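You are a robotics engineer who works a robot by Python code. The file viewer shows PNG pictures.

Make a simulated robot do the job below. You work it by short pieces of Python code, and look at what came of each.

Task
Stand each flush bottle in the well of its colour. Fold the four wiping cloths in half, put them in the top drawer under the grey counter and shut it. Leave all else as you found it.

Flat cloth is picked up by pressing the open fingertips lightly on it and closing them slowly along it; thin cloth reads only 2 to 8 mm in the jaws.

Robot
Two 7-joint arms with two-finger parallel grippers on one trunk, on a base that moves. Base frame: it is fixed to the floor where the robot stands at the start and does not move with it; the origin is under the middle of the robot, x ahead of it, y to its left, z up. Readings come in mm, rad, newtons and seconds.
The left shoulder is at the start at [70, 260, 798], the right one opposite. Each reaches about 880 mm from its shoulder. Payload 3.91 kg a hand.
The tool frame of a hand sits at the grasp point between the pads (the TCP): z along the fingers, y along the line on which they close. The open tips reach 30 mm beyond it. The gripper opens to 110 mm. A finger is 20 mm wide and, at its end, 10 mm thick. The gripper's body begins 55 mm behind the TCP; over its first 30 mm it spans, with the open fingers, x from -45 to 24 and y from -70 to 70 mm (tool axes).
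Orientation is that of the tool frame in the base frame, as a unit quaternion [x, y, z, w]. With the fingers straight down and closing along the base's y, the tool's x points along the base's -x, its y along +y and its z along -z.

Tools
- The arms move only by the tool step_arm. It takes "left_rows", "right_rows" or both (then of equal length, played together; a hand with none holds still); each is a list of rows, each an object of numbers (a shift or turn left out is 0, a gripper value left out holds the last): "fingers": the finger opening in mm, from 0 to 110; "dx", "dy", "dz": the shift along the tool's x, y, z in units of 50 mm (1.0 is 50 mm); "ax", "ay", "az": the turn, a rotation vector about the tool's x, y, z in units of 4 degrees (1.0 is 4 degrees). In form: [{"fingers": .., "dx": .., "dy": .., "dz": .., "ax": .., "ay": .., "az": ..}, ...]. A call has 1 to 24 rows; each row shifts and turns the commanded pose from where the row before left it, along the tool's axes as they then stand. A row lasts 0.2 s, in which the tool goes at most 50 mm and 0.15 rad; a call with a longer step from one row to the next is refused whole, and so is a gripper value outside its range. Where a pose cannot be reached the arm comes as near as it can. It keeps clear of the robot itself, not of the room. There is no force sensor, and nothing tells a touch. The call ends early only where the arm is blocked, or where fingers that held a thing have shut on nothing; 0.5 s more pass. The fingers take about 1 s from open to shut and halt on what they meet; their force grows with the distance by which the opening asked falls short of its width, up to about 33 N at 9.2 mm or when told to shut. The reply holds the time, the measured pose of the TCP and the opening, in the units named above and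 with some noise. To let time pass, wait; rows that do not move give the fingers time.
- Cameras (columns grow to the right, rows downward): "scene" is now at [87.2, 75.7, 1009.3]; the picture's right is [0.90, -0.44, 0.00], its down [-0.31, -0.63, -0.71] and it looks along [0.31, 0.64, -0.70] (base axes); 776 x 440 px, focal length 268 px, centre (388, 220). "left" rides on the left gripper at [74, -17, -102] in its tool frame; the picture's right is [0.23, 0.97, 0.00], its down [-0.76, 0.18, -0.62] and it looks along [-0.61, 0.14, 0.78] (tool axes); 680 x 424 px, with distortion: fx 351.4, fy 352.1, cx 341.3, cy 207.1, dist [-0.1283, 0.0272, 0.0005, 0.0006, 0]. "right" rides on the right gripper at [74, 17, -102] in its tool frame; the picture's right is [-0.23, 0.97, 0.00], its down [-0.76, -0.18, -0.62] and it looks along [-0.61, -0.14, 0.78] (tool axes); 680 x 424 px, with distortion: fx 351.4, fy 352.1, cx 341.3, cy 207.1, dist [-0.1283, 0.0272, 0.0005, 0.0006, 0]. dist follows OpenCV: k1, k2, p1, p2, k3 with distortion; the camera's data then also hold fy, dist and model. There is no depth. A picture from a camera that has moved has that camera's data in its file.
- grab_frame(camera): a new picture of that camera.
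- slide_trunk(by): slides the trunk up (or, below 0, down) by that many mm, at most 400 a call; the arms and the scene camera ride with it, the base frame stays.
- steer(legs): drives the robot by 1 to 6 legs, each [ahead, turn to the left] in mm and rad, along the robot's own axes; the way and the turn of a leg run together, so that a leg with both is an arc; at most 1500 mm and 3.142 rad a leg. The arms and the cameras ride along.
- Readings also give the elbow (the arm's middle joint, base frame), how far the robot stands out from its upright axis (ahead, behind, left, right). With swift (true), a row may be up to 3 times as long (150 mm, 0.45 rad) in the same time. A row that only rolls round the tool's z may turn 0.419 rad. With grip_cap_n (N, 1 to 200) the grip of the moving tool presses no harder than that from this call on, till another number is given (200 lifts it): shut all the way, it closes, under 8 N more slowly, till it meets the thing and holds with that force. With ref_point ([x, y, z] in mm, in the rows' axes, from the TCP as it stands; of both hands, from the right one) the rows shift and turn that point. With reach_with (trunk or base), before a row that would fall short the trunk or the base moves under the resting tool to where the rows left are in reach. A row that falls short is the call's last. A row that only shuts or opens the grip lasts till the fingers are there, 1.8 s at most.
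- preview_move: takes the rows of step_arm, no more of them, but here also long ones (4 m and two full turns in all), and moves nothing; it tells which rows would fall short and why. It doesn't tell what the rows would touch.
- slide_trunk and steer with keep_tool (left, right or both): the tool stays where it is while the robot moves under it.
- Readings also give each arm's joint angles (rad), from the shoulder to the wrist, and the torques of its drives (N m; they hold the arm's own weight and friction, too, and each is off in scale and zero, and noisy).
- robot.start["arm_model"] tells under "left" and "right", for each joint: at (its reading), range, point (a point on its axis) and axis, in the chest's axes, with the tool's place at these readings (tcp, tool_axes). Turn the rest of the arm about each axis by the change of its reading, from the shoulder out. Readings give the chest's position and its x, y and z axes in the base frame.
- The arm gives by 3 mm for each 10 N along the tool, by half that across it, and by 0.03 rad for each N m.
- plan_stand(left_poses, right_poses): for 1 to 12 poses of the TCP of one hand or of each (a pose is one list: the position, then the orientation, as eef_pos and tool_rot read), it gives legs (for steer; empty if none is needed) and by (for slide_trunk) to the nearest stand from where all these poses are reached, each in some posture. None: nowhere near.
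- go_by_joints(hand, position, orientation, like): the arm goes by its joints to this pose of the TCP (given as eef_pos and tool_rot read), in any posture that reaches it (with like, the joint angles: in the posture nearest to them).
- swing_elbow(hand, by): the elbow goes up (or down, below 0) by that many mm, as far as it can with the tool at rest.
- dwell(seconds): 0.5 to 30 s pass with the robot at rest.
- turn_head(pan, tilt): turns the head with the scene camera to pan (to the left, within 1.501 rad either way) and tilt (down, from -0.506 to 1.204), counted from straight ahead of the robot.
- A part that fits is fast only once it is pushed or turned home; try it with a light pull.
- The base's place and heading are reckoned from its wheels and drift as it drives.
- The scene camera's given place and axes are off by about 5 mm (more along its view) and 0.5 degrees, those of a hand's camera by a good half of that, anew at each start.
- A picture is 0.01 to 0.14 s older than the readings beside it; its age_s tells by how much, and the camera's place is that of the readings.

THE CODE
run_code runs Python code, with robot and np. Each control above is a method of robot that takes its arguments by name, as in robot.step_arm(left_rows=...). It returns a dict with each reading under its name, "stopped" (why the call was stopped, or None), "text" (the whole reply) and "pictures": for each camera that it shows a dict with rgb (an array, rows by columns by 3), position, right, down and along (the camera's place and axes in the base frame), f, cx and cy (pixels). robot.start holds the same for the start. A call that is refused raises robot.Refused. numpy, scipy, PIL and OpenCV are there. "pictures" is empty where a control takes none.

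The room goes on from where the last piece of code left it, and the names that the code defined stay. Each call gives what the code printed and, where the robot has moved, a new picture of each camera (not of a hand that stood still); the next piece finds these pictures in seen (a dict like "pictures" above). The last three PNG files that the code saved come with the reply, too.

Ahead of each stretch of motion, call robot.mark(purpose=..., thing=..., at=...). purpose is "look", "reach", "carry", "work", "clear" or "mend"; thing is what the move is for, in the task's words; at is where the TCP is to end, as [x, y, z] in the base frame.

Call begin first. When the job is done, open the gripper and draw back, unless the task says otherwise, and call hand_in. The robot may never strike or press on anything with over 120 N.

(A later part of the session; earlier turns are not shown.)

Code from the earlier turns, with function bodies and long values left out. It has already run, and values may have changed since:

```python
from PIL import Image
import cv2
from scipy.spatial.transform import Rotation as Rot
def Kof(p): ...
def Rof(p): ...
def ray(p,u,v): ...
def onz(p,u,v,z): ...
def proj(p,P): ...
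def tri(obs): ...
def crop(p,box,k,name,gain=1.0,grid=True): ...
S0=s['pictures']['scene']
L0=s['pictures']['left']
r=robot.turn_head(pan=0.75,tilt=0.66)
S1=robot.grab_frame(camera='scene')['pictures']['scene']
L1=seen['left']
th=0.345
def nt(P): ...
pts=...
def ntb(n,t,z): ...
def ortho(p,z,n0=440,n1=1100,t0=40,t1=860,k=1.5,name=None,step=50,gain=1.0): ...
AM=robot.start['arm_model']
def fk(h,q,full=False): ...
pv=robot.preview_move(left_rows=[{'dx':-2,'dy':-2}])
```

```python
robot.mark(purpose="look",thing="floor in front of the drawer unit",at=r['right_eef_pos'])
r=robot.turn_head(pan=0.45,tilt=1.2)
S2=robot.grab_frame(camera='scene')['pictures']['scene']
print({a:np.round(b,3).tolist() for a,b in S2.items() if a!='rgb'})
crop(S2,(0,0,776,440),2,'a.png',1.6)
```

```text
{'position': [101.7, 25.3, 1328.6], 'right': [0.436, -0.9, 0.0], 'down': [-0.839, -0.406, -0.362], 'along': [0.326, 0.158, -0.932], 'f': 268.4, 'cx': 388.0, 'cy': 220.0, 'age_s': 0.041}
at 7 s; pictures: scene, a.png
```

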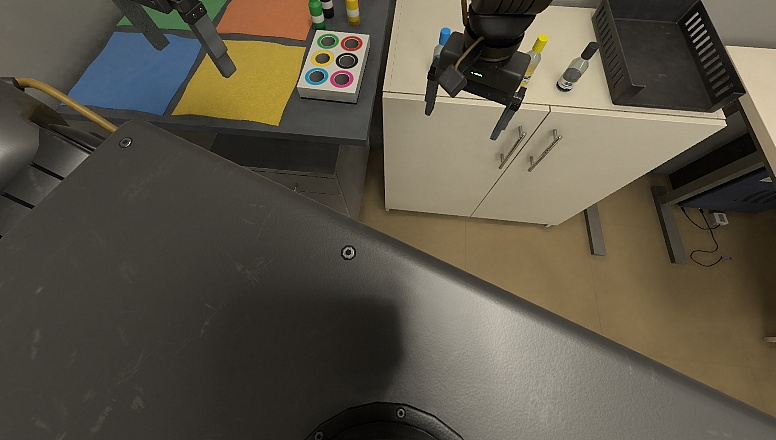

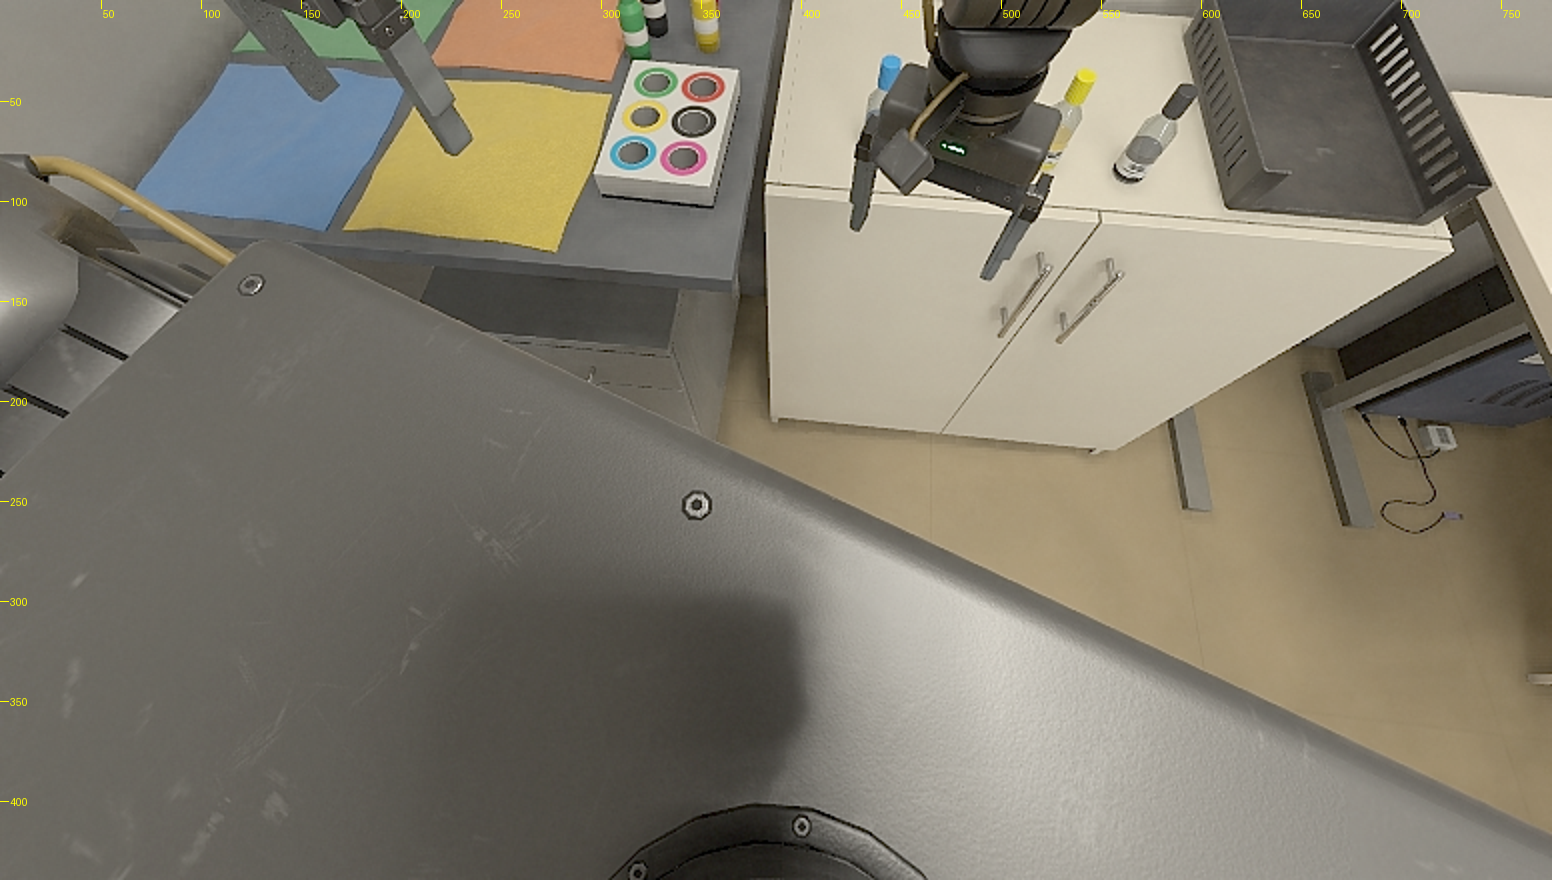

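```python
from scipy.optimize import least_squares
LIM={h:np.array(AM[h]['range']) for h in AM}
def jac(h,q):
    T,Rt,P,A=fk(h,q,True)
    return T,Rt,P,np.vstack([np.cross(A,T-P).T,A.T])
def ik(h,T,Rt,q0,it=60,marg=0.04):
    q=np.array(q0,float);lo=LIM[h][:,0]+marg;hi=LIM[h][:,1]-marg;q=np.clip(q,lo,hi)
    for k in range(it):
        t,R,P,J=jac(h,q);J=J.copy();J[:3]/=300
        e=np.r_[(T-t)/300,Rot.from_matrix(Rt@R.T).as_rotvec()]
        if np.linalg.norm(e)<5e-4: return q,True
        free=np.ones(7,bool)
        for _ in range(3):
            Jf=J*free;dq=Jf.T@np.linalg.solve(Jf@Jf.T+1e-4*np.eye(6),e)
            bad=((q<=lo+1e-9)&(dq<0))|((q>=hi-1e-9)&(dq>0))
            if not (bad&free).any():break
            free&=~bad
        m=np.abs(dq).max();dq*=min(1,0.4/m) if m>0 else 1
        q=np.clip(q+dq,lo,hi)
    return q,False
def Rz(a): return Rot.from_euler('z',a).as_matrix()
D=np.pi/180
def Rtool(xdir,tilt=0,lean=0):
    # in counter axes (n,t,z): hand down, tool x at angle xdir; tilt>0: fingers point to +n; lean>0: fingers point to +t
    x=np.array([np.cos(xdir*D),np.sin(xdir*D),0]);z=np.array([0,0,-1.]);R=np.array([x,np.cross(z,x),z]).T
    return Rot.from_rotvec([lean*D,0,0]).as_matrix()@Rot.from_rotvec([0,-tilt*D,0]).as_matrix()@R
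rng=np.random.default_rng(0)
def sols(h,stand,P,R,N=25):
    n,t,hd,zc=stand;Rb=Rz(hd*D);o=np.array([n,t,zc])
    T=Rb.T@(np.array(P,float)-o);Rt=Rb.T@R;out=[]
    for i in range(N):
        q,ok=ik(h,T,Rt,rng.uniform(LIM[h][:,0],LIM[h][:,1]),40)
        if ok: out.append((q,Rb@fk(h,q,True)[2][3]+o))
    return out
def show(h,stand,P,R,N=25):
    s_=sols(h,stand,P,R,N)
    if not s_: print(h,P,'none');return
    s_.sort(key=lambda a:a[1][1])
    print(h,P,len(s_),'elbow',s_[0][1],np.round(s_[0][0],1),'..',s_[-1][1],np.round(s_[-1][0],1))
import time;t0=time.time()
F=(175,230,25,1100)
show('left',F,(620,740,878),Rtool(90,0,15))
show('left',F,(756,740,878),Rtool(90,0,15))
show('left',F,(620,485,878),Rtool(90,0,0))
show('left',F,(500,740,878),Rtool(90,20,15))
show('right',F,(756,590,878),Rtool(-90,0,30))
show('right',F,(620,320,878),Rtool(-90,0,0))
show('right',F,(990,145,915),Rtool(180,10,0))
show('right',F,(607,150,915),Rtool(180,10,0))
print(time.time()-t0)
```

```text
left (620, 740, 878) 1 elbow [ 411.   695.7 1255.7] [ 2.1  0.2 -2.5  1.5 -1.   0.4  0.7] .. [ 411.   695.7 1255.7] [ 2.1  0.2 -2.5  1.5 -1.   0.4  0.7]
left (756, 740, 878) 7 elbow [ 492.1  593.8 1148.3] [ 1.8 -0.2  2.5  0.6  0.8  1.   1.9] .. [ 485.2  624.7 1116.4] [ 1.7 -0.1  2.5  0.3  1.   1.1  2.2]
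left (620, 485, 878) 6 elbow [ 443.   568.8 1299.9] [ 2.2 -0.1 -2.5  1.7 -0.5  0.5  1.4] .. [ 463.   660.5 1170.9] [ 1.8  0.1 -1.7  1.6 -1.4  0.2  1.1]
left (500, 740, 878) 15 elbow [ 453.   524.3 1295.4] [ 2.2 -0.3  2.5  2.2  0.7 -0.3  1. ] .. [ 256.8  848.2 1156.1] [ 1.8  0.9 -1.8  2.2 -1.4 -0.3  0.8]
right (756, 590, 878) 3 elbow [ 656.9  237.5 1157.4] [ 1.8 -0.1 -2.1  1.  -0.7  0.4  1.8] .. [ 657.3  244.3 1094. ] [ 1.5 -0.1 -1.4  0.7 -1.2  0.   1.3]
right (620, 320, 878) 3 elbow [ 673.8  123.  1268.5] [ 2.1  0.2 -2.1  2.1 -0.9  0.2  2.2] .. [ 609.2  170.3 1333.7] [ 2.3 -0.  -2.5  2.1 -0.5  0.3  2.3]
right (990, 145, 915) 6 elbow [ 721.    62.9 1161.9] [ 1.8  0.4 -1.9  0.6 -1.4  0.3  2.2] .. [ 706.8  134.1 1159.3] [ 1.7  0.1  1.8  0.6  1.4  0.3 -1.8]
right (607, 150, 915) none
2.3288071155548096
at 7 s; pictures: none, as the robot has not moved
```

```python
AX={h:np.array(AM[h]['axis'])/np.linalg.norm(AM[h]['axis'],axis=1)[:,None] for h in AM}
def fkb(h,Q):
    m=AM[h];N=len(Q);R=np.tile(np.eye(3),(N,1,1));p=np.zeros((N,3));P=[];A=[]
    for i in range(7):
        a=AX[h][i];c=np.array(m['point'][i]);P.append(R@c+p);A.append(R@a)
        K=np.array([[0,-a[2],a[1]],[a[2],0,-a[0]],[-a[1],a[0],0]]);d=(Q[:,i]-m['at'][i])[:,None,None]
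        Ri=np.eye(3)+np.sin(d)*K+(1-np.cos(d))*(K@K)
        p=np.einsum('nij,nj->ni',R,c-Ri@c)+p;R=R@Ri
    return R@np.array(m['tcp'])+p,R@np.array(m['tool_axes']).T,np.stack(P,1),np.stack(A,1)
def ikb(h,T,Rt,Q,it=40,marg=0.04):
    lo=LIM[h][:,0]+marg;hi=LIM[h][:,1]-marg;Q=np.clip(Q,lo,hi)
    for k in range(it):
        t,R,P,A=fkb(h,Q)
        J=np.concatenate([np.cross(A,t[:,None]-P)/300,A],2).transpose(0,2,1)
        e=np.concatenate([(T-t)/300,Rot.from_matrix(Rt@R.transpose(0,2,1)).as_rotvec()],1)
        free=np.ones(Q.shape,bool)
        for _ in range(2):
            Jf=J*free[:,None];dq=(Jf.transpose(0,2,1)@np.linalg.solve(Jf@Jf.transpose(0,2,1)+1e-4*np.eye(6),e[...,None]))[...,0]
            free&=~(((Q<=lo+1e-9)&(dq<0))|((Q>=hi-1e-9)&(dq>0)))
        Q=np.clip(Q+dq*np.minimum(1,0.4/(np.abs(dq).max(1,keepdims=True)+1e-9)),lo,hi)
    return Q,np.linalg.norm(e,axis=1)<2e-3,P
def fam(h,stand,P,R,N=150,pr=True):
    n,t,hd,zc=stand;Rb=Rz(hd*D);o=np.array([n,t,zc])
    Q,ok,PP=ikb(h,Rb.T@(np.array(P,float)-o),Rb.T@R,rng.uniform(LIM[h][:,0],LIM[h][:,1],(N,7)))
    Q=Q[ok];E=PP[ok,3]@Rb.T+o
    if pr:
        s_=f'{h[0]} {P}'
        for nm,m in(('-',(Q[:,2]<0)&(Q[:,0]>0.9)),('+',(Q[:,2]>=0)&(Q[:,0]>0.9)),('o',Q[:,0]<=0.9)):
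            if m.any(): s_+=f'  {nm} t {E[m,1].min():.0f}..{E[m,1].max():.0f} z {E[m,2].min():.0f}..{E[m,2].max():.0f} q4 {Q[m,3].min():.1f}..{Q[m,3].max():.1f}|'
        print(s_)
    return Q,E
for F in [(175,230,25,1100),(175,230,25,1200),(175,230,25,1300),(190,170,25,1150)]:
    print(F)
    fam('left',F,(620,740,878),Rtool(90,0,15))
    fam('left',F,(756,740,878),Rtool(90,0,15))
    fam('left',F,(620,485,878),Rtool(90,0,0))
    fam('left',F,(500,740,878),Rtool(90,20,15))
    fam('left',F,(500,485,878),Rtool(90,20,0))
    fam('right',F,(756,590,878),Rtool(-90,0,30))
    fam('right',F,(620,320,878),Rtool(-90,0,0))
    fam('right',F,(500,320,878),Rtool(-90,20,0))
    fam('right',F,(990,145,915),Rtool(180,10,0))
    fam('right',F,(607,150,915),Rtool(180,10,0))
```

```text
(175, 230, 25, 1100)
l (620, 740, 878)  - t 696..744 z 1187..1256 q4 1.4..1.5|
l (756, 740, 878)  - t 570..645 z 978..1108 q4 0.1..0.8|  + t 594..630 z 1110..1148 q4 0.3..0.6|
l (620, 485, 878)  - t 560..661 z 1171..1305 q4 1.6..1.7|
l (500, 740, 878)  - t 799..849 z 1152..1272 q4 2.2..2.2|  + t 520..532 z 1291..1303 q4 2.2..2.2|  o t 793..833 z 1211..1279 q4 2.2..2.2|
l (500, 485, 878)  - t 567..712 z 1178..1351 q4 2.4..2.4|
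r (756, 590, 878)  - t 236..272 z 1003..1196 q4 0.6..1.1|  + t 279..280 z 987..989 q4 0.7..0.7|
r (620, 320, 878)  - t 104..170 z 1173..1334 q4 2.0..2.1|
r (500, 320, 878)
r (990, 145, 915)  - t 52..63 z 1162..1208 q4 0.6..0.9|  + t 134..144 z 1159..1228 q4 0.6..1.0|
r (607, 150, 915)
(175, 230, 25, 1200)
l (620, 740, 878)  - t 704..751 z 1196..1282 q4 1.3..1.4|
l (756, 740, 878)  - t 576..638 z 1047..1147 q4 0.1..0.7|  + t 605..628 z 1143..1171 q4 0.2..0.4|
l (620, 485, 878)  - t 575..661 z 1180..1321 q4 1.5..1.7|
l (500, 740, 878)  - t 814..851 z 1146..1291 q4 2.1..2.1|  + t 538..549 z 1298..1308 q4 2.1..2.1|  o t 534..618 z 844..851 q4 2.1..2.1|
l (500, 485, 878)  - t 601..711 z 1183..1334 q4 2.3..2.3|
r (756, 590, 878)  - t 248..267 z 1020..1216 q4 0.5..0.9|  + t 267..271 z 1012..1019 q4 0.7..0.8|
r (620, 320, 878)  - t 111..194 z 1181..1341 q4 1.9..2.0|
r (500, 320, 878)
r (990, 145, 915)  - t 49..125 z 1013..1234 q4 0.4..1.0|  + t 53..149 z 1004..1262 q4 0.4..1.0|
r (607, 150, 915)
(175, 230, 25, 1300)
l (620, 740, 878)  - t 698..736 z 1192..1297 q4 1.0..1.2|  o t 617..640 z 1001..1043 q4 1.0..1.3|
l (756, 740, 878)
l (620, 485, 878)  - t 582..647 z 1186..1325 q4 1.3..1.5|
l (500, 740, 878)  - t 817..841 z 1154..1305 q4 1.9..1.9|  + t 543..555 z 1303..1311 q4 1.9..1.9|  o t 501..823 z 929..1131 q4 1.9..1.9|
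l (500, 485, 878)  - t 635..722 z 1145..1312 q4 2.1..2.1|  o t 377..670 z 921..993 q4 2.1..2.1|
r (756, 590, 878)  - t 261..302 z 1102..1213 q4 0.1..0.6|  o t 264..268 z 1097..1102 q4 0.5..0.6|
r (620, 320, 878)  - t 105..202 z 1185..1338 q4 1.8..1.8|
r (500, 320, 878)  - t 291..310 z 1242..1270 q4 2.1..2.1|
r (990, 145, 915)  - t 43..107 z 1136..1270 q4 0.1..0.7|  + t 50..140 z 1099..1273 q4 0.1..0.8|  o t 63..99 z 1081..1093 q4 0.8..0.9|
r (607, 150, 915)  - t -5..69 z 1247..1336 q4 2.4..2.4|
(190, 170, 25, 1150)
l (620, 740, 878)  - t 676..717 z 1185..1260 q4 1.3..1.4|  + t 482..502 z 1242..1267 q4 1.5..1.5|
l (756, 740, 878)  - t 569..612 z 1019..1091 q4 0.3..0.7|  + t 586..591 z 1138..1144 q4 0.3..0.4|
l (620, 485, 878)  - t 564..650 z 1176..1313 q4 1.6..1.8|
l (500, 740, 878)  - t 780..808 z 1123..1263 q4 2.0..2.1|  + t 491..557 z 1223..1318 q4 2.1..2.1|  o t 740..789 z 1244..1317 q4 2.1..2.1|
l (500, 485, 878)  - t 622..715 z 1165..1326 q4 2.4..2.4|
r (756, 590, 878)  - t 246..252 z 1141..1163 q4 0.5..0.7|
r (620, 320, 878)  - t 107..176 z 1177..1338 q4 1.8..1.9|
r (500, 320, 878)  - t 246..248 z 1239..1254 q4 2.2..2.2|
r (990, 145, 915)  - t 27..93 z 976..1234 q4 0.5..1.1|  + t 43..125 z 975..1245 q4 0.5..1.1|
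r (607, 150, 915)
at 7 s; pictures: none, as the robot has not moved
```

```python
def Rrad(az,tilt):
    return Rz(az*D)@Rtool(180,tilt,0)
for F in [(165,95,30,1147),(165,95,30,1220)]:
    print(F)
    for P,az,ti in [((990,145,917),20,22),((725,147,917),25,22),((975,205,917),25,22),((608,209,917),45,22),((608,209,917),10,22),((920,175,917),25,10),((607,150,917),40,10),((607,150,917),0,10),((607,150,1020),20,10),((608,209,1020),20,22),((975,205,1030),25,22)]:
        print(az,ti,end=' ');fam('right',F,P,Rrad(az,ti),N=100)
for F in [(50,30,25,1147),(50,80,20,1050)]:
    print(F)
    fam('right',F,(620,320,878),Rtool(-90));fam('left',F,(620,485,878),Rtool(90))
    for n_,z_ in[(400,900),(310,620),(410,500)]:
        fam('right',F,(n_,335,z_),Rtool(-90));fam('left',F,(n_,500,z_),Rtool(90))
    fam('left',F,(790,600,865),Rrad(20,50));fam('left',F,(790,400,865),Rrad(5,45));fam('left',F,(620,570,878),Rrad(20,0))
```

```text
(165, 95, 30, 1147)
20 22 r (990, 145, 917)  - t -56..63 z 960..1243 q4 0.8..1.1|  + t 1..126 z 956..1253 q4 0.7..1.2|
25 22 r (725, 147, 917)
25 22 r (975, 205, 917)  - t -7..95 z 966..1238 q4 0.7..1.1|  + t 26..141 z 965..1242 q4 0.6..1.1|
45 22 r (608, 209, 917)  - t -1..2 z 1218..1239 q4 2.4..2.4|
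10 22 r (608, 209, 917)  - t 66..125 z 1264..1385 q4 2.3..2.3|
25 10 r (920, 175, 917)  - t -25..-5 z 1177..1261 q4 0.9..1.2|  + t 117..150 z 1177..1267 q4 0.9..1.2|
40 10 r (607, 150, 917)
0 10 r (607, 150, 917)  - t -15..48 z 1243..1383 q4 2.3..2.3|
20 10 r (607, 150, 1020)  - t -64..-24 z 1316..1462 q4 2.4..2.4|
20 22 r (608, 209, 1020)  - t 10..51 z 1338..1467 q4 2.3..2.3|
25 22 r (975, 205, 1030)  - t 6..65 z 1030..1290 q4 0.6..1.1|  + t 61..116 z 1029..1304 q4 0.6..1.1|
(165, 95, 30, 1220)
20 22 r (990, 145, 917)  - t -54..-28 z 1060..1232 q4 0.7..0.9|  + t -22..123 z 1037..1272 q4 0.7..1.0|  o t -0..30 z 1001..1011 q4 1.0..1.1|
25 22 r (725, 147, 917)
25 22 r (975, 205, 917)  - t -6..58 z 1018..1237 q4 0.6..1.0|  + t 22..136 z 1011..1262 q4 0.6..1.0|
45 22 r (608, 209, 917)
10 22 r (608, 209, 917)  - t 83..93 z 1269..1294 q4 2.2..2.2|
25 10 r (920, 175, 917)  - t -22..3 z 1186..1285 q4 0.8..1.1|  + t 44..149 z 1020..1288 q4 0.8..1.1|  o t 31..48 z 991..1007 q4 1.1..1.2|
40 10 r (607, 150, 917)
0 10 r (607, 150, 917)  - t -2..65 z 1249..1372 q4 2.3..2.3|
20 10 r (607, 150, 1020)  - t -21..18 z 1427..1482 q4 2.4..2.4|
20 22 r (608, 209, 1020)  - t 51..97 z 1414..1486 q4 2.3..2.3|
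25 22 r (975, 205, 1030)  - t -6..103 z 1061..1335 q4 0.6..1.1|  + t 37..136 z 1059..1340 q4 0.6..1.1|
(50, 30, 25, 1147)
r (620, 320, 878)  + t 88..89 z 1066..1073 q4 0.3..0.4|
l (620, 485, 878)  - t 371..397 z 987..1067 q4 0.4..0.9|  + t 369..397 z 989..1120 q4 0.1..0.9|
r (400, 335, 900)  - t 110..110 z 1194..1232 q4 1.3..1.4|
l (400, 500, 900)  - t 561..618 z 1197..1312 q4 1.8..1.9|  + t 323..323 z 1319..1319 q4 1.9..1.9|
r (310, 335, 620)
l (310, 500, 620)  - t 596..618 z 970..1084 q4 1.6..1.7|  + t 343..380 z 1051..1080 q4 1.7..1.7|  o t 298..606 z 772..958 q4 1.6..1.7|
r (410, 335, 500)
l (410, 500, 500)  - t 487..496 z 918..963 q4 0.7..0.9|  + t 373..397 z 938..961 q4 0.8..0.9|  o t 332..489 z 806..896 q4 0.6..0.9|
l (790, 600, 865)
l (790, 400, 865)  - t 331..391 z 995..1118 q4 0.3..0.6|  + t 316..325 z 999..1005 q4 0.6..0.6|
l (620, 570, 878)  - t 426..443 z 1042..1104 q4 0.2..0.5|  + t 445..470 z 1042..1102 q4 0.2..0.5|
(50, 80, 20, 1050)
r (620, 320, 878)  - t 105..121 z 1143..1192 q4 0.7..1.0|
l (620, 485, 878)  - t 465..470 z 1143..1189 q4 0.7..1.0|  + t 387..389 z 1155..1177 q4 0.8..1.0|
r (400, 335, 900)  - t 98..104 z 1181..1269 q4 1.5..1.6|
l (400, 500, 900)  - t 584..650 z 1185..1289 q4 2.0..2.1|  o t 624..650 z 1185..1240 q4 2.0..2.1|
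r (310, 335, 620)  o t 43..43 z 721..722 q4 1.5..1.5|
l (310, 500, 620)  - t 650..683 z 926..1060 q4 2.0..2.1|  + t 364..379 z 1053..1065 q4 2.1..2.1|
r (410, 335, 500)  o t 50..101 z 734..826 q4 0.6..1.0|
l (410, 500, 500)  - t 579..614 z 848..967 q4 1.3..1.5|  + t 360..377 z 954..966 q4 1.5..1.5|  o t 382..607 z 684..846 q4 1.3..1.5|
l (790, 600, 865)  - t 458..530 z 916..1094 q4 0.6..0.8|  + t 396..442 z 919..1097 q4 0.6..0.8|
l (790, 400, 865)  - t 331..476 z 884..1142 q4 0.8..1.0|
l (620, 570, 878)  - t 438..439 z 1049..1052 q4 0.2..0.2|  + t 522..525 z 1049..1064 q4 0.1..0.2|
at 7 s; pictures: none, as the robot has not moved
```

```python
def best(h,stand,P,R,N=60,ret=False):
    n,t,hd,zc=stand;Rb=Rz(hd*D);o=np.array([n,t,zc])
    sd=np.array([2.0,0.2,-1.9,1.4,-0.9,0.3,0])+rng.normal(size=(N,7))*[.4,.3,.5,.5,.4,.5,1.8]
    Q,ok,PP=ikb(h,Rb.T@(np.array(P,float)-o),Rb.T@R,sd,it=25,marg=0.01)
    ok&=(Q[:,2]<0.3)&(Q[:,0]>0.6)
    if not ok.any(): return (None,None,None) if ret else '    --    '
    Q=Q[ok];m=np.minimum(Q-LIM[h][:,0],LIM[h][:,1]-Q);m[:,3]=np.minimum(m[:,3],Q[:,3]-0.26);m=m.min(1);i=m.argmax()
    if ret: return m[i],Q[i],PP[ok][i,3]@Rb.T+o
    return f'{m[i]:4.2f}({Q[i,6]:+.1f})'
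def Rg(xdir,tilt):
    # camera side at xdir; tilt>0: fingers point away from the camera side
    return Rz((xdir-180)*D)@Rtool(180,tilt,0)
F=(165,95,30,1147)
xs=[(200,20),(180,20),(160,20),(140,20),(120,0),(90,0),(60,-15),(30,-15),(0,-15)]
print(xs)
for P in [(990,145,917),(975,205,917),(920,175,917),(816,251,917),(849,165,917),(725,147,917),(726,206,917),(608,209,917),(607,150,917),(607,150,1020),(725,147,1020),(975,205,1030)]:
    print(P,' '.join(best('right',F,P,Rg(*x)) for x in xs))
```

```text
[(200, 20), (180, 20), (160, 20), (140, 20), (120, 0), (90, 0), (60, -15), (30, -15), (0, -15)]
(990, 145, 917) 0.43(+2.3) 0.33(+2.6) 0.27(+1.7) -0.13(+2.2) -0.07(+1.9) -0.03(+2.4) 0.33(-1.6) 0.39(-1.1) 0.32(-0.6)
(975, 205, 917) 0.40(+2.4) 0.34(+1.5) 0.03(+3.0) -0.17(+2.1) 0.01(+1.6) -0.06(+1.8) 0.27(-1.5) 0.34(-1.0) 0.18(-0.5)
(920, 175, 917) 0.41(+2.6) 0.16(+2.8) 0.09(-2.9) 0.19(-2.8) 0.21(-2.6) 0.22(-2.1) 0.44(-1.4) 0.41(-0.8) 0.35(-0.2)
(816, 251, 917) 0.14(+2.9) 0.14(-2.9) 0.27(-2.6) 0.23(-2.4) 0.34(-2.1) 0.34(-1.6) 0.48(-1.0) 0.43(-0.4) 0.36(+0.1)
(849, 165, 917) 0.22(+2.8) 0.05(-2.9) 0.28(-2.7) 0.23(-2.4) 0.32(-2.2) 0.32(-1.7) 0.47(-1.1) 0.42(-0.5) 0.35(+0.0)
(725, 147, 917) 0.06(-2.9) 0.31(-2.6) 0.24(-2.2) 0.26(-1.9) 0.37(-1.8) 0.37(-1.3) 0.44(-0.7) 0.38(-0.1) 0.34(+0.5)
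(726, 206, 917) 0.10(-2.9) 0.34(-2.6) 0.27(-2.2) 0.27(-2.0) 0.38(-1.8) 0.38(-1.3) 0.45(-0.7) 0.42(-0.1) 0.37(+0.5)
(608, 209, 917) 0.22(-2.5) 0.29(-2.1) 0.36(-1.8) 0.32(-1.6) 0.43(-1.4) 0.43(-0.8) 0.24(-0.2) 0.25(+0.4) 0.32(+0.9)
(607, 150, 917) 0.05(-2.5) 0.10(-2.1) 0.17(-1.7) 0.26(-1.5) 0.26(-1.4) 0.26(-0.8) 0.09(-0.3) 0.09(+0.4) 0.13(+1.0)
(607, 150, 1020) 0.06(-2.6) 0.10(-2.2) 0.17(-1.9) 0.26(-1.6) 0.27(-1.4) 0.27(-0.9) 0.10(-0.3) 0.09(+0.4) 0.14(+0.9)
(725, 147, 1020) 0.04(-3.0) 0.32(-2.6) 0.26(-2.3) 0.26(-2.0) 0.35(-1.8) 0.35(-1.3) 0.43(-0.7) 0.37(-0.1) 0.34(+0.5)
(975, 205, 1030) 0.32(+2.3) 0.20(+2.6) 0.07(+1.1) 0.10(+1.7)     --         --     0.04(-1.5) 0.14(-1.1) 0.01(+3.0)
at 7 s; pictures: none, as the robot has not moved
```

```python
def overlay(p,box,k,name,polys,gain=1.3):
    from PIL import ImageDraw
    crop(p,box,k,name,gain);im=Image.open(name);d=ImageDraw.Draw(im)
    for pl,col in polys:
        uv=np.atleast_2d(proj(p,pl));xy=[((u-box[0]+.5)*k,(v-box[1]+.5)*k) for u,v in uv]
        if len(xy)==1: x,y=xy[0];d.line([x-5,y,x+5,y],fill=col);d.line([x,y-5,x,y+5],fill=col)
        else: d.line(xy,fill=col)
    im.save(name)
def pose(r,h): return np.array(r[h+'_eef_pos'],float),Rot.from_quat(r[h+'_tool_rot']).as_matrix()
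T,R=pose(r,'left')
pl=[([T+R@np.array(q) for q in [(74,-17,-102)]],(255,0,0))]
for x in(60,80,100,120): pl.append(([T+R@np.array((x,-17,z)) for z in(-80,-140)],(0,255,0)))
for z in(-80,-100,-120,-140): pl.append(([T+R@np.array((x,-17,z)) for x in(60,120)],(0,255,0)))
pl.append(([T+R@np.array(q) for q in [(24,-70,-55),(-45,-70,-55),(-45,70,-55),(24,70,-55),(24,-70,-55)]],(0,255,255)))
for y in(-55,55): pl.append(([T+R@np.array(q) for q in [(10,y,30),(-10,y,30)]],(255,0,255)))
overlay(S1,(210,60,360,260),5,'a.png',pl,1.6)
ZC=849
bot={'green':(406.8,185.3),'yellow':(436.6,185.8),'magenta':(439.3,175.5),'black':(416.6,177.5),'cyan':(435.6,166.6),'red':(452.8,168)}
BP={k:nt(onz(S1,*v,945.5)) for k,v in bot.items()};print(BP)
def circ(c,rad,z): 
    a=np.linspace(0,2*np.pi,25);return np.array([ntb(c[0]+rad*np.cos(x),c[1]+rad*np.sin(x),z) for x in a])
pl=[]
for k,c in BP.items():
    if k in('yellow','red','green'):
        for rad,z in[(14,848),(14,908),(8.5,915),(8.5,932),(4,945.5)]: pl.append((circ(c,rad,z),(255,255,255)))
overlay(S0,(530,0,680,70),10,'b.png',pl)
```

```text
{'green': array([816. , 250.8, 945.5]), 'yellow': array([849.6, 165.3, 945.5]), 'magenta': array([917.5, 174.6, 945.5]), 'black': array([875.2, 238.7, 945.5]), 'cyan': array([975.2, 202.8, 945.5]), 'red': array([988.3, 145.7, 945.5])}
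at 7 s; pictures: a.png, b.png
```

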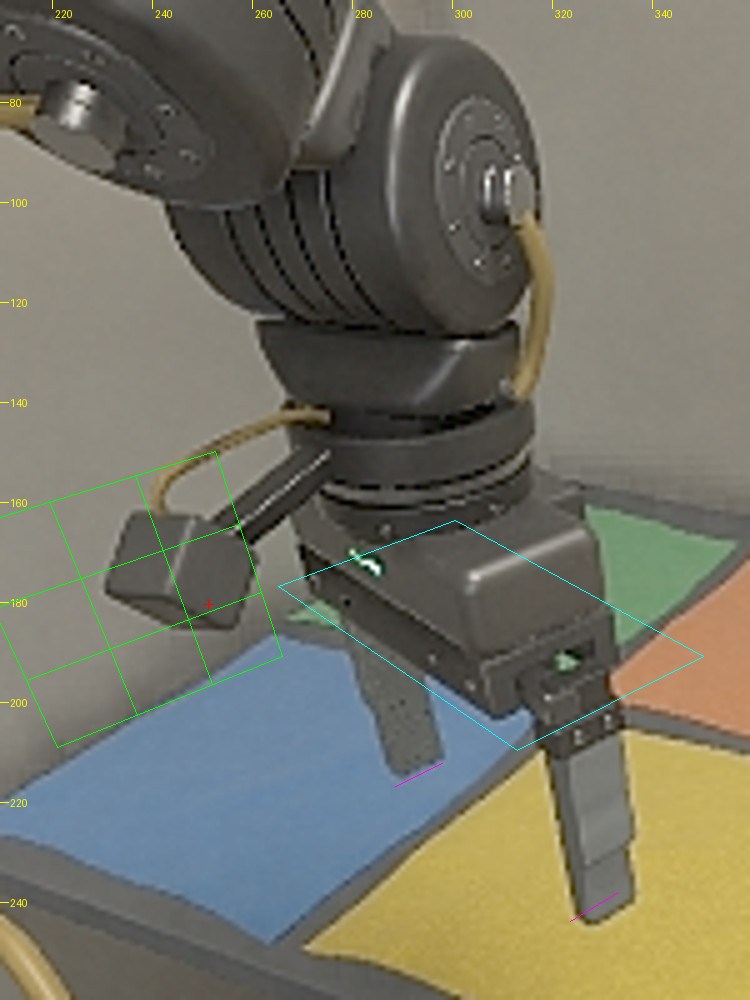

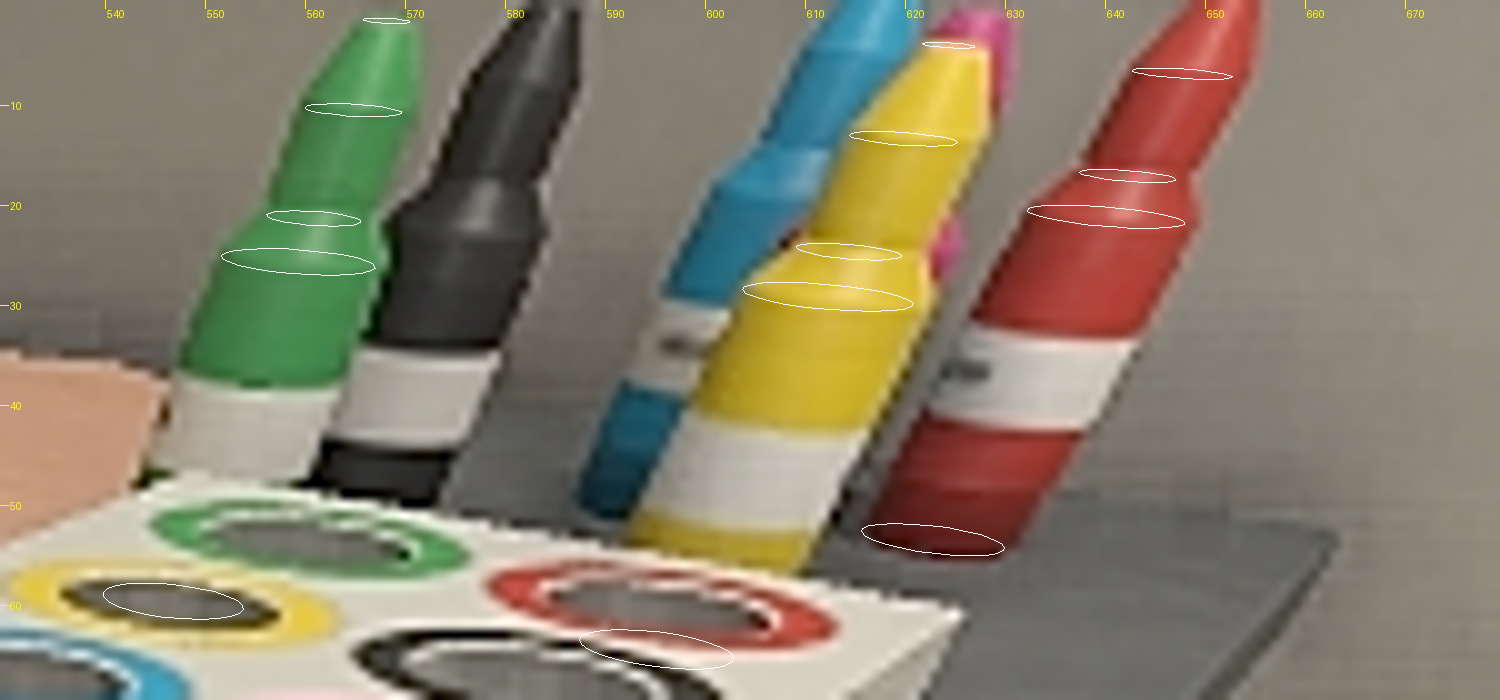

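```python
robot.mark(purpose="reach",thing="flush bottles",at=ntb(529,370,984).tolist())
r=robot.steer(legs=[[0,0.867],[190,0]])
print(r['text'])
r=robot.turn_head(pan=-0.25,tilt=0.72)
S3=robot.grab_frame(camera='scene')['pictures']['scene']
print(nt(r['chest position']))
```

```text
time_s: 11.8
left_eef_pos: [-1.8, 639.5, 1093.1]
left_tool_rot: [-0.416, 0.91, 0.0, 0.0]
left_grip_width: 109.9
left_joint angles: [0.045, 2.182, 0.375, 2.447, -1.281, 0.682, 2.656]
left_joint torques: [5.8, 13.06, 4.39, -4.9, -0.12, 0.01, 0.08]
left_elbow: [-244.0, 579.0, 1375.0]
right_eef_pos: [378.5, 521.6, 984.6]
right_tool_rot: [-0.416, 0.91, 0.0, 0.0]
right_grip_width: 109.9
right_joint angles: [2.311, -0.255, -2.241, 1.7, -0.613, 0.607, -2.704]
right_joint torques: [16.98, 6.83, 5.05, -3.9, -0.09, 0.06, 0.03]
right_elbow: [459.0, 314.0, 1376.0]
trunk travel left (down, up): [-657.0, 283.0]
robot x, y, heading: [124.4, 140.7, 0.858]
stands out: [500.0, 280.0, 640.0, 330.0]
chest position: [123.5, 142.5, 1147.3]
chest axes: [[0.6548, 0.7558, 0.0007], [-0.7558, 0.6548, -0.0001], [-0.0006, -0.0005, 1.0]]
head pan, tilt: [0.45, 1.199]
[ 165.    92.9 1147.2]
at 13 s; pictures: scene, right, left
```

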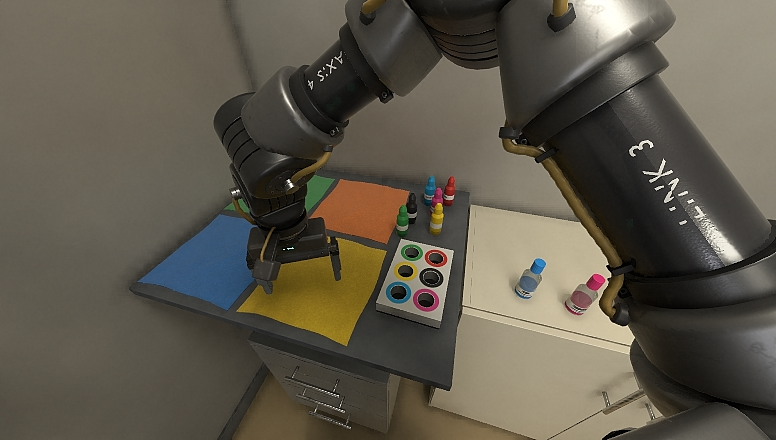

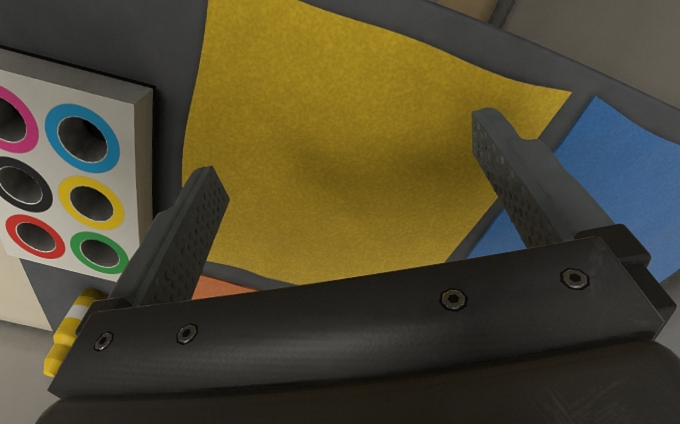

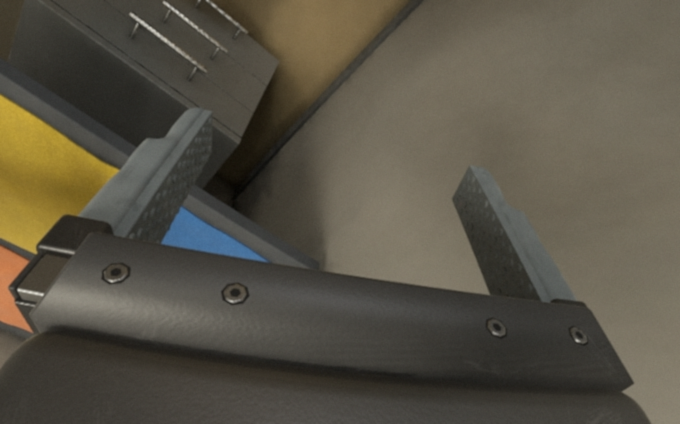

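```python
R2=seen['right'];L2=seen['left']
def samp(p,P):
    uv=np.atleast_2d(proj(p,P)).astype(np.float32)
    return cv2.remap(p['rgb'].astype(np.float32),uv[:,0][None],uv[:,1][None],cv2.INTER_LINEAR,borderValue=(np.nan,)*3)[0],uv
def ringpts(p,c,z,r0,r1,N=60,thr=25):
    rr=np.arange(r0,r1,0.15);out=[]
    for a in np.linspace(0,2*np.pi,N,endpoint=False):
        n=c[0]+rr*np.cos(a);t=c[1]+rr*np.sin(a)
        v,uv=samp(p,ntb(n,t,np.full(len(rr),z)).T)
        if not np.isfinite(v).all(): continue
        g=v.min(1); k=max(3,len(g)//8);lo=g[:k].mean();hi=g[-k:].mean()
        if hi-lo<thr: continue
        i=np.argmax(g>(lo+hi)/2); out.append((n[i],t[i],*uv[i]))
    return np.array(out)
def cfit(X):
    f=lambda w:np.hypot(X[:,0]-w[0],X[:,1]-w[1])-w[2]
    w=least_squares(f,[X[:,0].mean(),X[:,1].mean(),26],loss='cauchy',f_scale=0.4).x
    return w,np.median(np.abs(f(w))),int((np.abs(f(w))<0.8).sum())
def ring(p,c,z=882,r0=22,r1=31):
    for i in range(3):
        X=ringpts(p,c,z,r0,r1)
        if len(X)<12: return None
        w,e,n=cfit(X);c=w[:2]
    return w,e,n
W0={'magenta':(606.6,150.6),'cyan':(608.4,208.8),'yellow':(668.7,207.7),'black':(666.6,149.2),'green':(726.4,205.6),'red':(724.8,147.3)}
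ortho(R2,882,540,790,90,280,4,'a.png',10);ortho(S3,882,540,790,90,280,4,'b.png',10)
for k,c in W0.items():
    print(k,[None if x is None else (np.round(x[0],1).tolist(),x[2]) for x in [ring(p,c) for p in(S1,S2,S3,R2,L1)]])
crop(S3,(380,165,475,255),10,'c.png',1.2)
```

```text
magenta [([607.6, 152.0, 26.3], 59), ([605.0, 147.8, 26.1], 60), ([606.3, 144.8, 26.3], 60), None, ([608.4, 147.9, 26.2], 60)]
cyan [([609.8, 210.2, 26.3], 58), ([606.9, 205.6, 26.0], 60), ([609.0, 203.0, 26.1], 60), ([609.3, 200.2, 26.8], 60), ([609.9, 206.6, 26.0], 60)]
yellow [([668.1, 208.3, 27.2], 59), ([665.0, 203.6, 26.9], 58), ([667.1, 200.4, 26.7], 60), ([668.2, 198.0, 26.8], 60), ([668.2, 205.0, 26.2], 39)]
black [([665.7, 149.9, 26.0], 57), ([662.9, 145.6, 25.9], 60), ([664.3, 142.3, 26.2], 60), ([665.9, 139.1, 26.8], 40), ([667.3, 146.0, 26.4], 28)]
green [([726.1, 206.3, 26.3], 54), ([723.0, 201.5, 26.2], 60), ([725.3, 197.8, 26.4], 60), ([726.9, 195.8, 26.7], 49), None]
red [([723.9, 148.0, 26.2], 58), ([721.0, 143.7, 26.1], 60), ([722.3, 139.7, 26.4], 60), ([724.7, 136.9, 26.9], 60), None]
at 13 s; pictures: a.png, b.png, c.png
```

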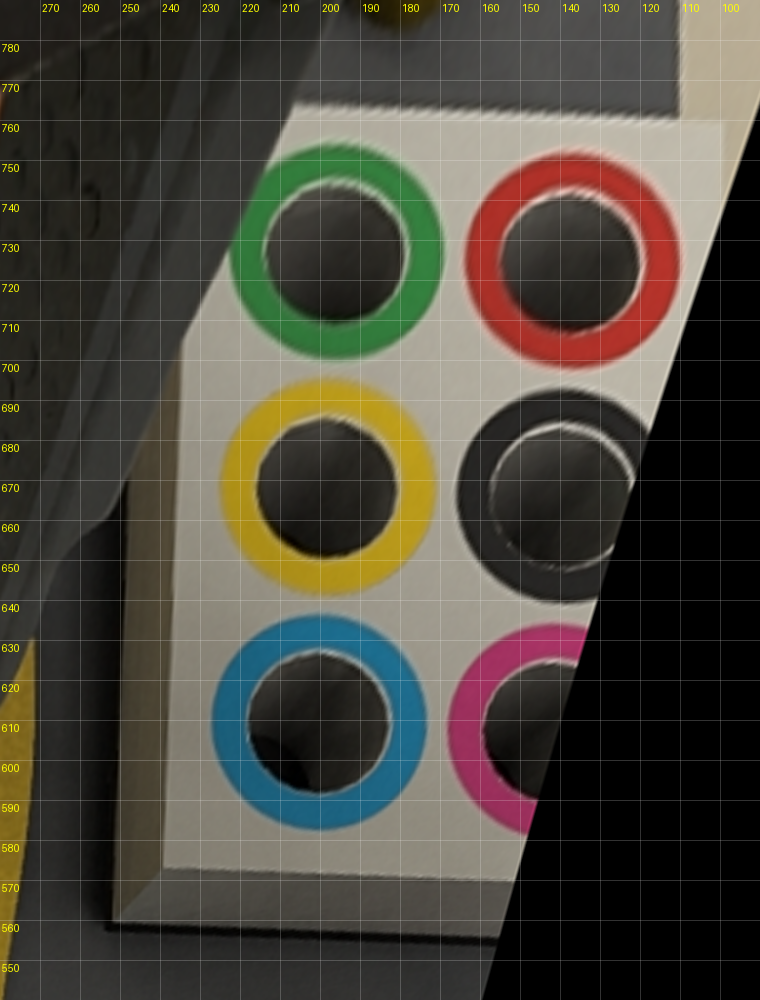

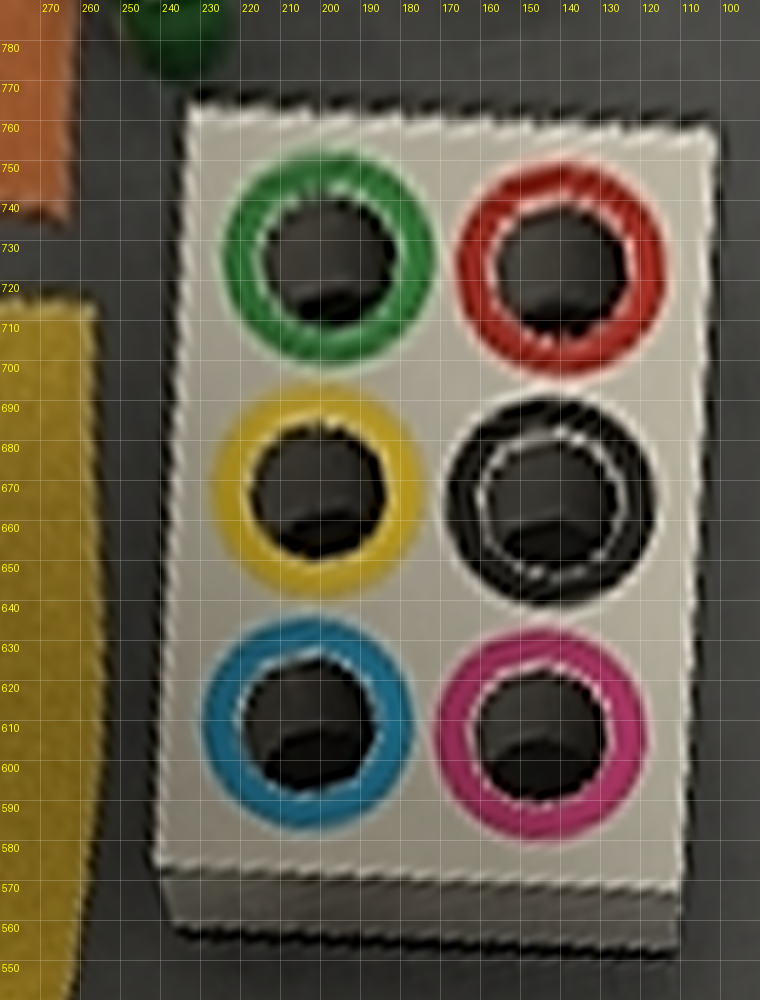

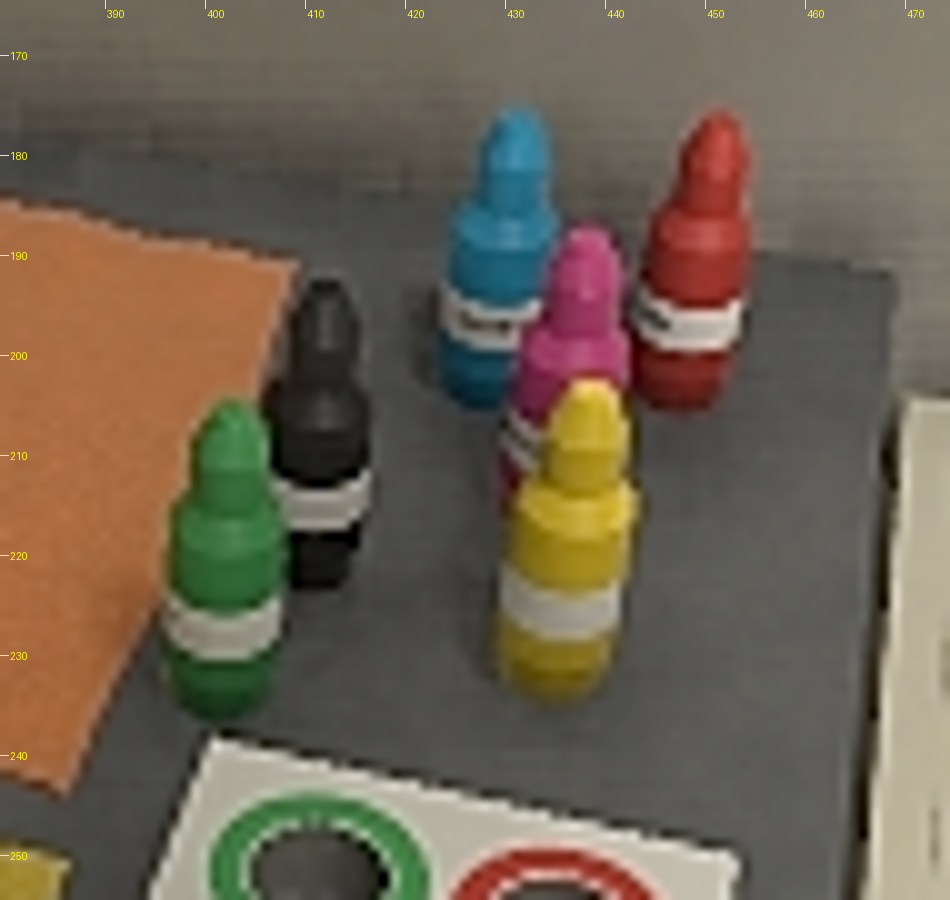

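```python
from scipy.spatial.transform import Slerp
from scipy.interpolate import PchipInterpolator
RB=Rz(th)
LAST={'r':r}
def cur(h):
    T,R=pose(LAST['r'],h);return RB.T@T,RB.T@R
def path(p0,R0,wps,g0,v=45,w=0.14,n=None,ease=True,cut=25):
    # wps: (pos,R or None,fingers or None); corners are rounded by cut mm; gives list of (p,R,g)
    P=[np.array(p0,float)];Rs=[R0];G=[g0]
    for p,R,g in wps: P.append(np.array(p,float));Rs.append(Rs[-1] if R is None else R);G.append(G[-1] if g is None else g)
    P=np.array(P);RR=Rot.from_matrix(np.array(Rs))
    L=np.array([max(np.linalg.norm(P[i+1]-P[i])/v,(RR[i].inv()*RR[i+1]).magnitude()/w,1e-3) for i in range(len(P)-1)])
    S=np.r_[0,np.cumsum(L)];tot=S[-1]
    if n is None: n=max(1,int(np.ceil(tot+(1.0 if ease and tot>0.6 else 0))))
    sp=np.ones(n)
    if ease and n>2: sp[0]=sp[-1]=0.5
    ss=np.minimum(np.cumsum(sp)/sp.sum()*tot,tot);sl=Slerp(S,RR)
    def at(s): return np.array([np.interp(s,S,P[:,j]) for j in range(3)])
    out=[]
    for s in ss:
        hw=min(cut/v,s,tot-s)
        p=np.mean([at(s+x*hw) for x in np.linspace(-1,1,9)],0)
        out.append((p,sl(s).as_matrix(),float(np.interp(s,S,G))))
    return out
def rows_of(p0,R0,tr,grip=True):
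    rows=[];p,R=p0,R0
    for p1,R1,g in tr:
        d=R.T@(p1-p)/50;a=Rot.from_matrix(R.T@R1).as_rotvec()/(4*D)
        row=dict(dx=float(d[0]),dy=float(d[1]),dz=float(d[2]),ax=float(a[0]),ay=float(a[1]),az=float(a[2]))
        if grip and g is not None: row['fingers']=float(np.clip(g,0,110))
        rows.append(row);p,R=p1,R1
    return rows
GR={'left':110,'right':110}
def stand():
    r=LAST['r'];return RB.T@np.array(r['chest position']),RB.T@np.array(r['chest axes']).T
def track(h,tr,q=None,st=None):
    o,Rb=stand() if st is None else (np.array([st[0],st[1],st[3]]),Rz(st[2]*D))
    q=np.array(LAST['r'][h+'_joint angles']) if q is None else q;out=[]
    for p,R,g in tr:
        q,ok=ik(h,Rb.T@(p-o),Rb.T@R,q,30,0.02);out.append((ok,q,Rb@fk(h,q,True)[2][3]+o))
    return out
def report(r,hs=('right',)):
    LAST['r']=r
    if r['stopped']: print('STOPPED',r['stopped'])
    for h in hs:
        p,R=cur(h);print(h,'t=%.1f'%r['time_s'],p,'grip',r[h+'_grip_width'],'q',np.round(r[h+'_joint angles'],2).tolist(),'elbow',nt(r[h+'_elbow']))
def move(h,wps,dry=False,start=None,**kw):
    ex={k:kw.pop(k) for k in list(kw) if k in('grip_cap_n','reach_with')}
    p0,R0=cur(h) if start is None else start
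    tr=path(p0,R0,wps,GR[h],**kw);rows=rows_of(p0,R0,tr,grip=any(w[2] is not None for w in wps))
    pv=robot.preview_move(**{h+'_rows':rows})['text']
    if dry or 'every row is in reach' not in pv:
        tk=track(h,tr);print(len(rows),'rows;',pv,'| own ik',all(x[0] for x in tk),np.round(tk[-1][1],2),tk[-1][2]);return None
    r=robot.step_arm(**{h+'_rows':rows},**ex);GR[h]=tr[-1][2];report(r,(h,))
    e=cur(h);print('  err',e[0]-tr[-1][0],'%.3f'%Rot.from_matrix(e[1].T@tr[-1][1]).magnitude())
    return r
def mark(purpose,thing,p): robot.mark(purpose=purpose,thing=thing,at=np.round(ntb(*p),1).tolist())
bot={'green':(402.5,205.2),'yellow':(438.2,203.2),'magenta':(438.3,187.7),'black':(412,193),'cyan':(431.5,175.8),'red':(451.4,176.3)}
BP={k:nt(onz(S3,*v,945.5)) for k,v in bot.items()};print(BP)
RG=Rg(30,-15)
p0,R0=cur('right');print(p0)
g=BP['green'];tgt=np.array([g[0]-5,g[1]-3,1000])
wps=[((p0+tgt)/2+[0,0,15],Rg(120,-5),80),(tgt,RG,56)]
move('right',wps,dry=True,w=0.145)
```

```text
{'green': array([817.1, 242.6, 945.5]), 'yellow': array([848.7, 156.7, 945.5]), 'magenta': array([918.3, 165. , 945.5]), 'black': array([875.1, 229.7, 945.5]), 'cyan': array([974.1, 191.6, 945.5]), 'red': array([986.4, 135.4, 945.5])}
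[533.2 363.3 984.2]
23 rows; every row is in reach | own ik True [ 2.1  0.3 -2.1  1.5 -1.1  0.3 -0.4] [ 686.8  -18.8 1310.2]
at 13 s; pictures: scene
```

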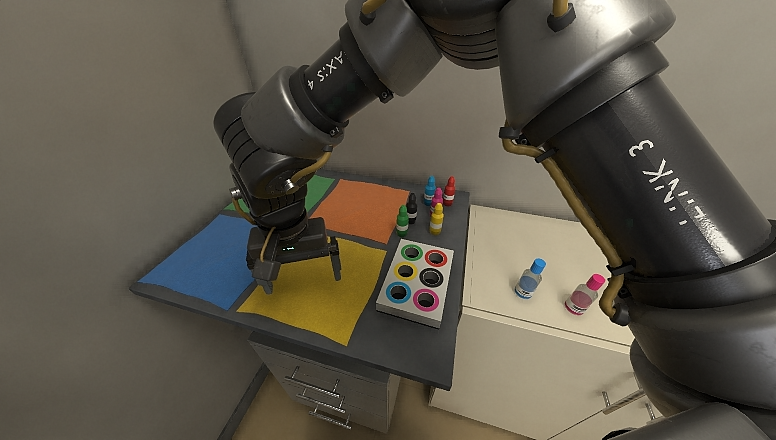

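```python
mark('reach','green flush bottle',tgt)
move('right',wps,w=0.145)
```

```text
right t=18.3 [812.3 239.9 999.2] grip 57.0 q [2.07, 0.32, -2.14, 1.51, -1.08, 0.26, -0.39] elbow [ 687.8  -19.8 1310. ]
  err [ 0.2  0.3 -0.8] 0.007
at 18 s; pictures: scene, right
```

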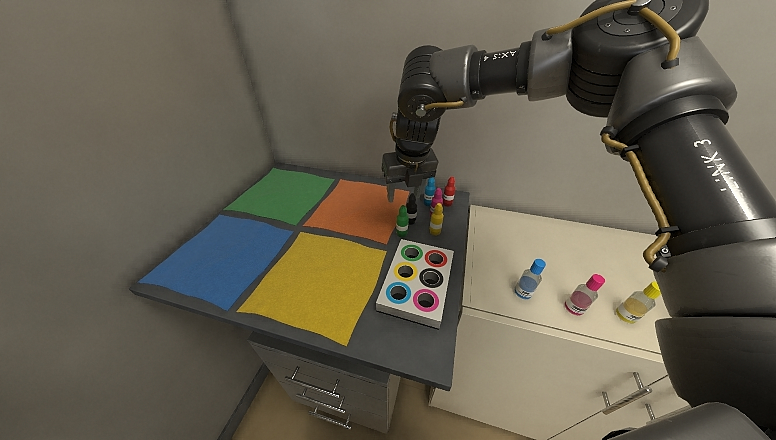

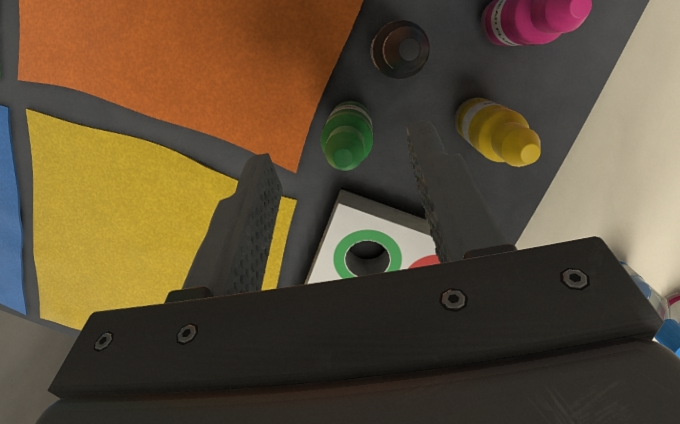

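```python
R3=seen['right'];S4=seen['scene']
def bmodel(c,z0=849): return [(circ(c,rad,z0+z),(255,255,255)) for rad,z in[(15,10),(15,60),(10,67),(10,84),(5,96.5)]]
pl=sum([bmodel(BP[k]) for k in('green','yellow','black','magenta')],[])
overlay(R3,(300,0,610,200),4.5,'a.png',pl,1.6)
print('green ring',ring(R3,(726,197)))
ortho(R3,882,660,800,90,280,5,'b.png',10,1.3)
crop(R3,(460,0,600,70),8,'c.png',1.5)
```

```text
green ring (array([717.8, 197.7,  26.9]), np.float64(0.049700791664292865), 39)
at 18 s; pictures: a.png, b.png, c.png
```

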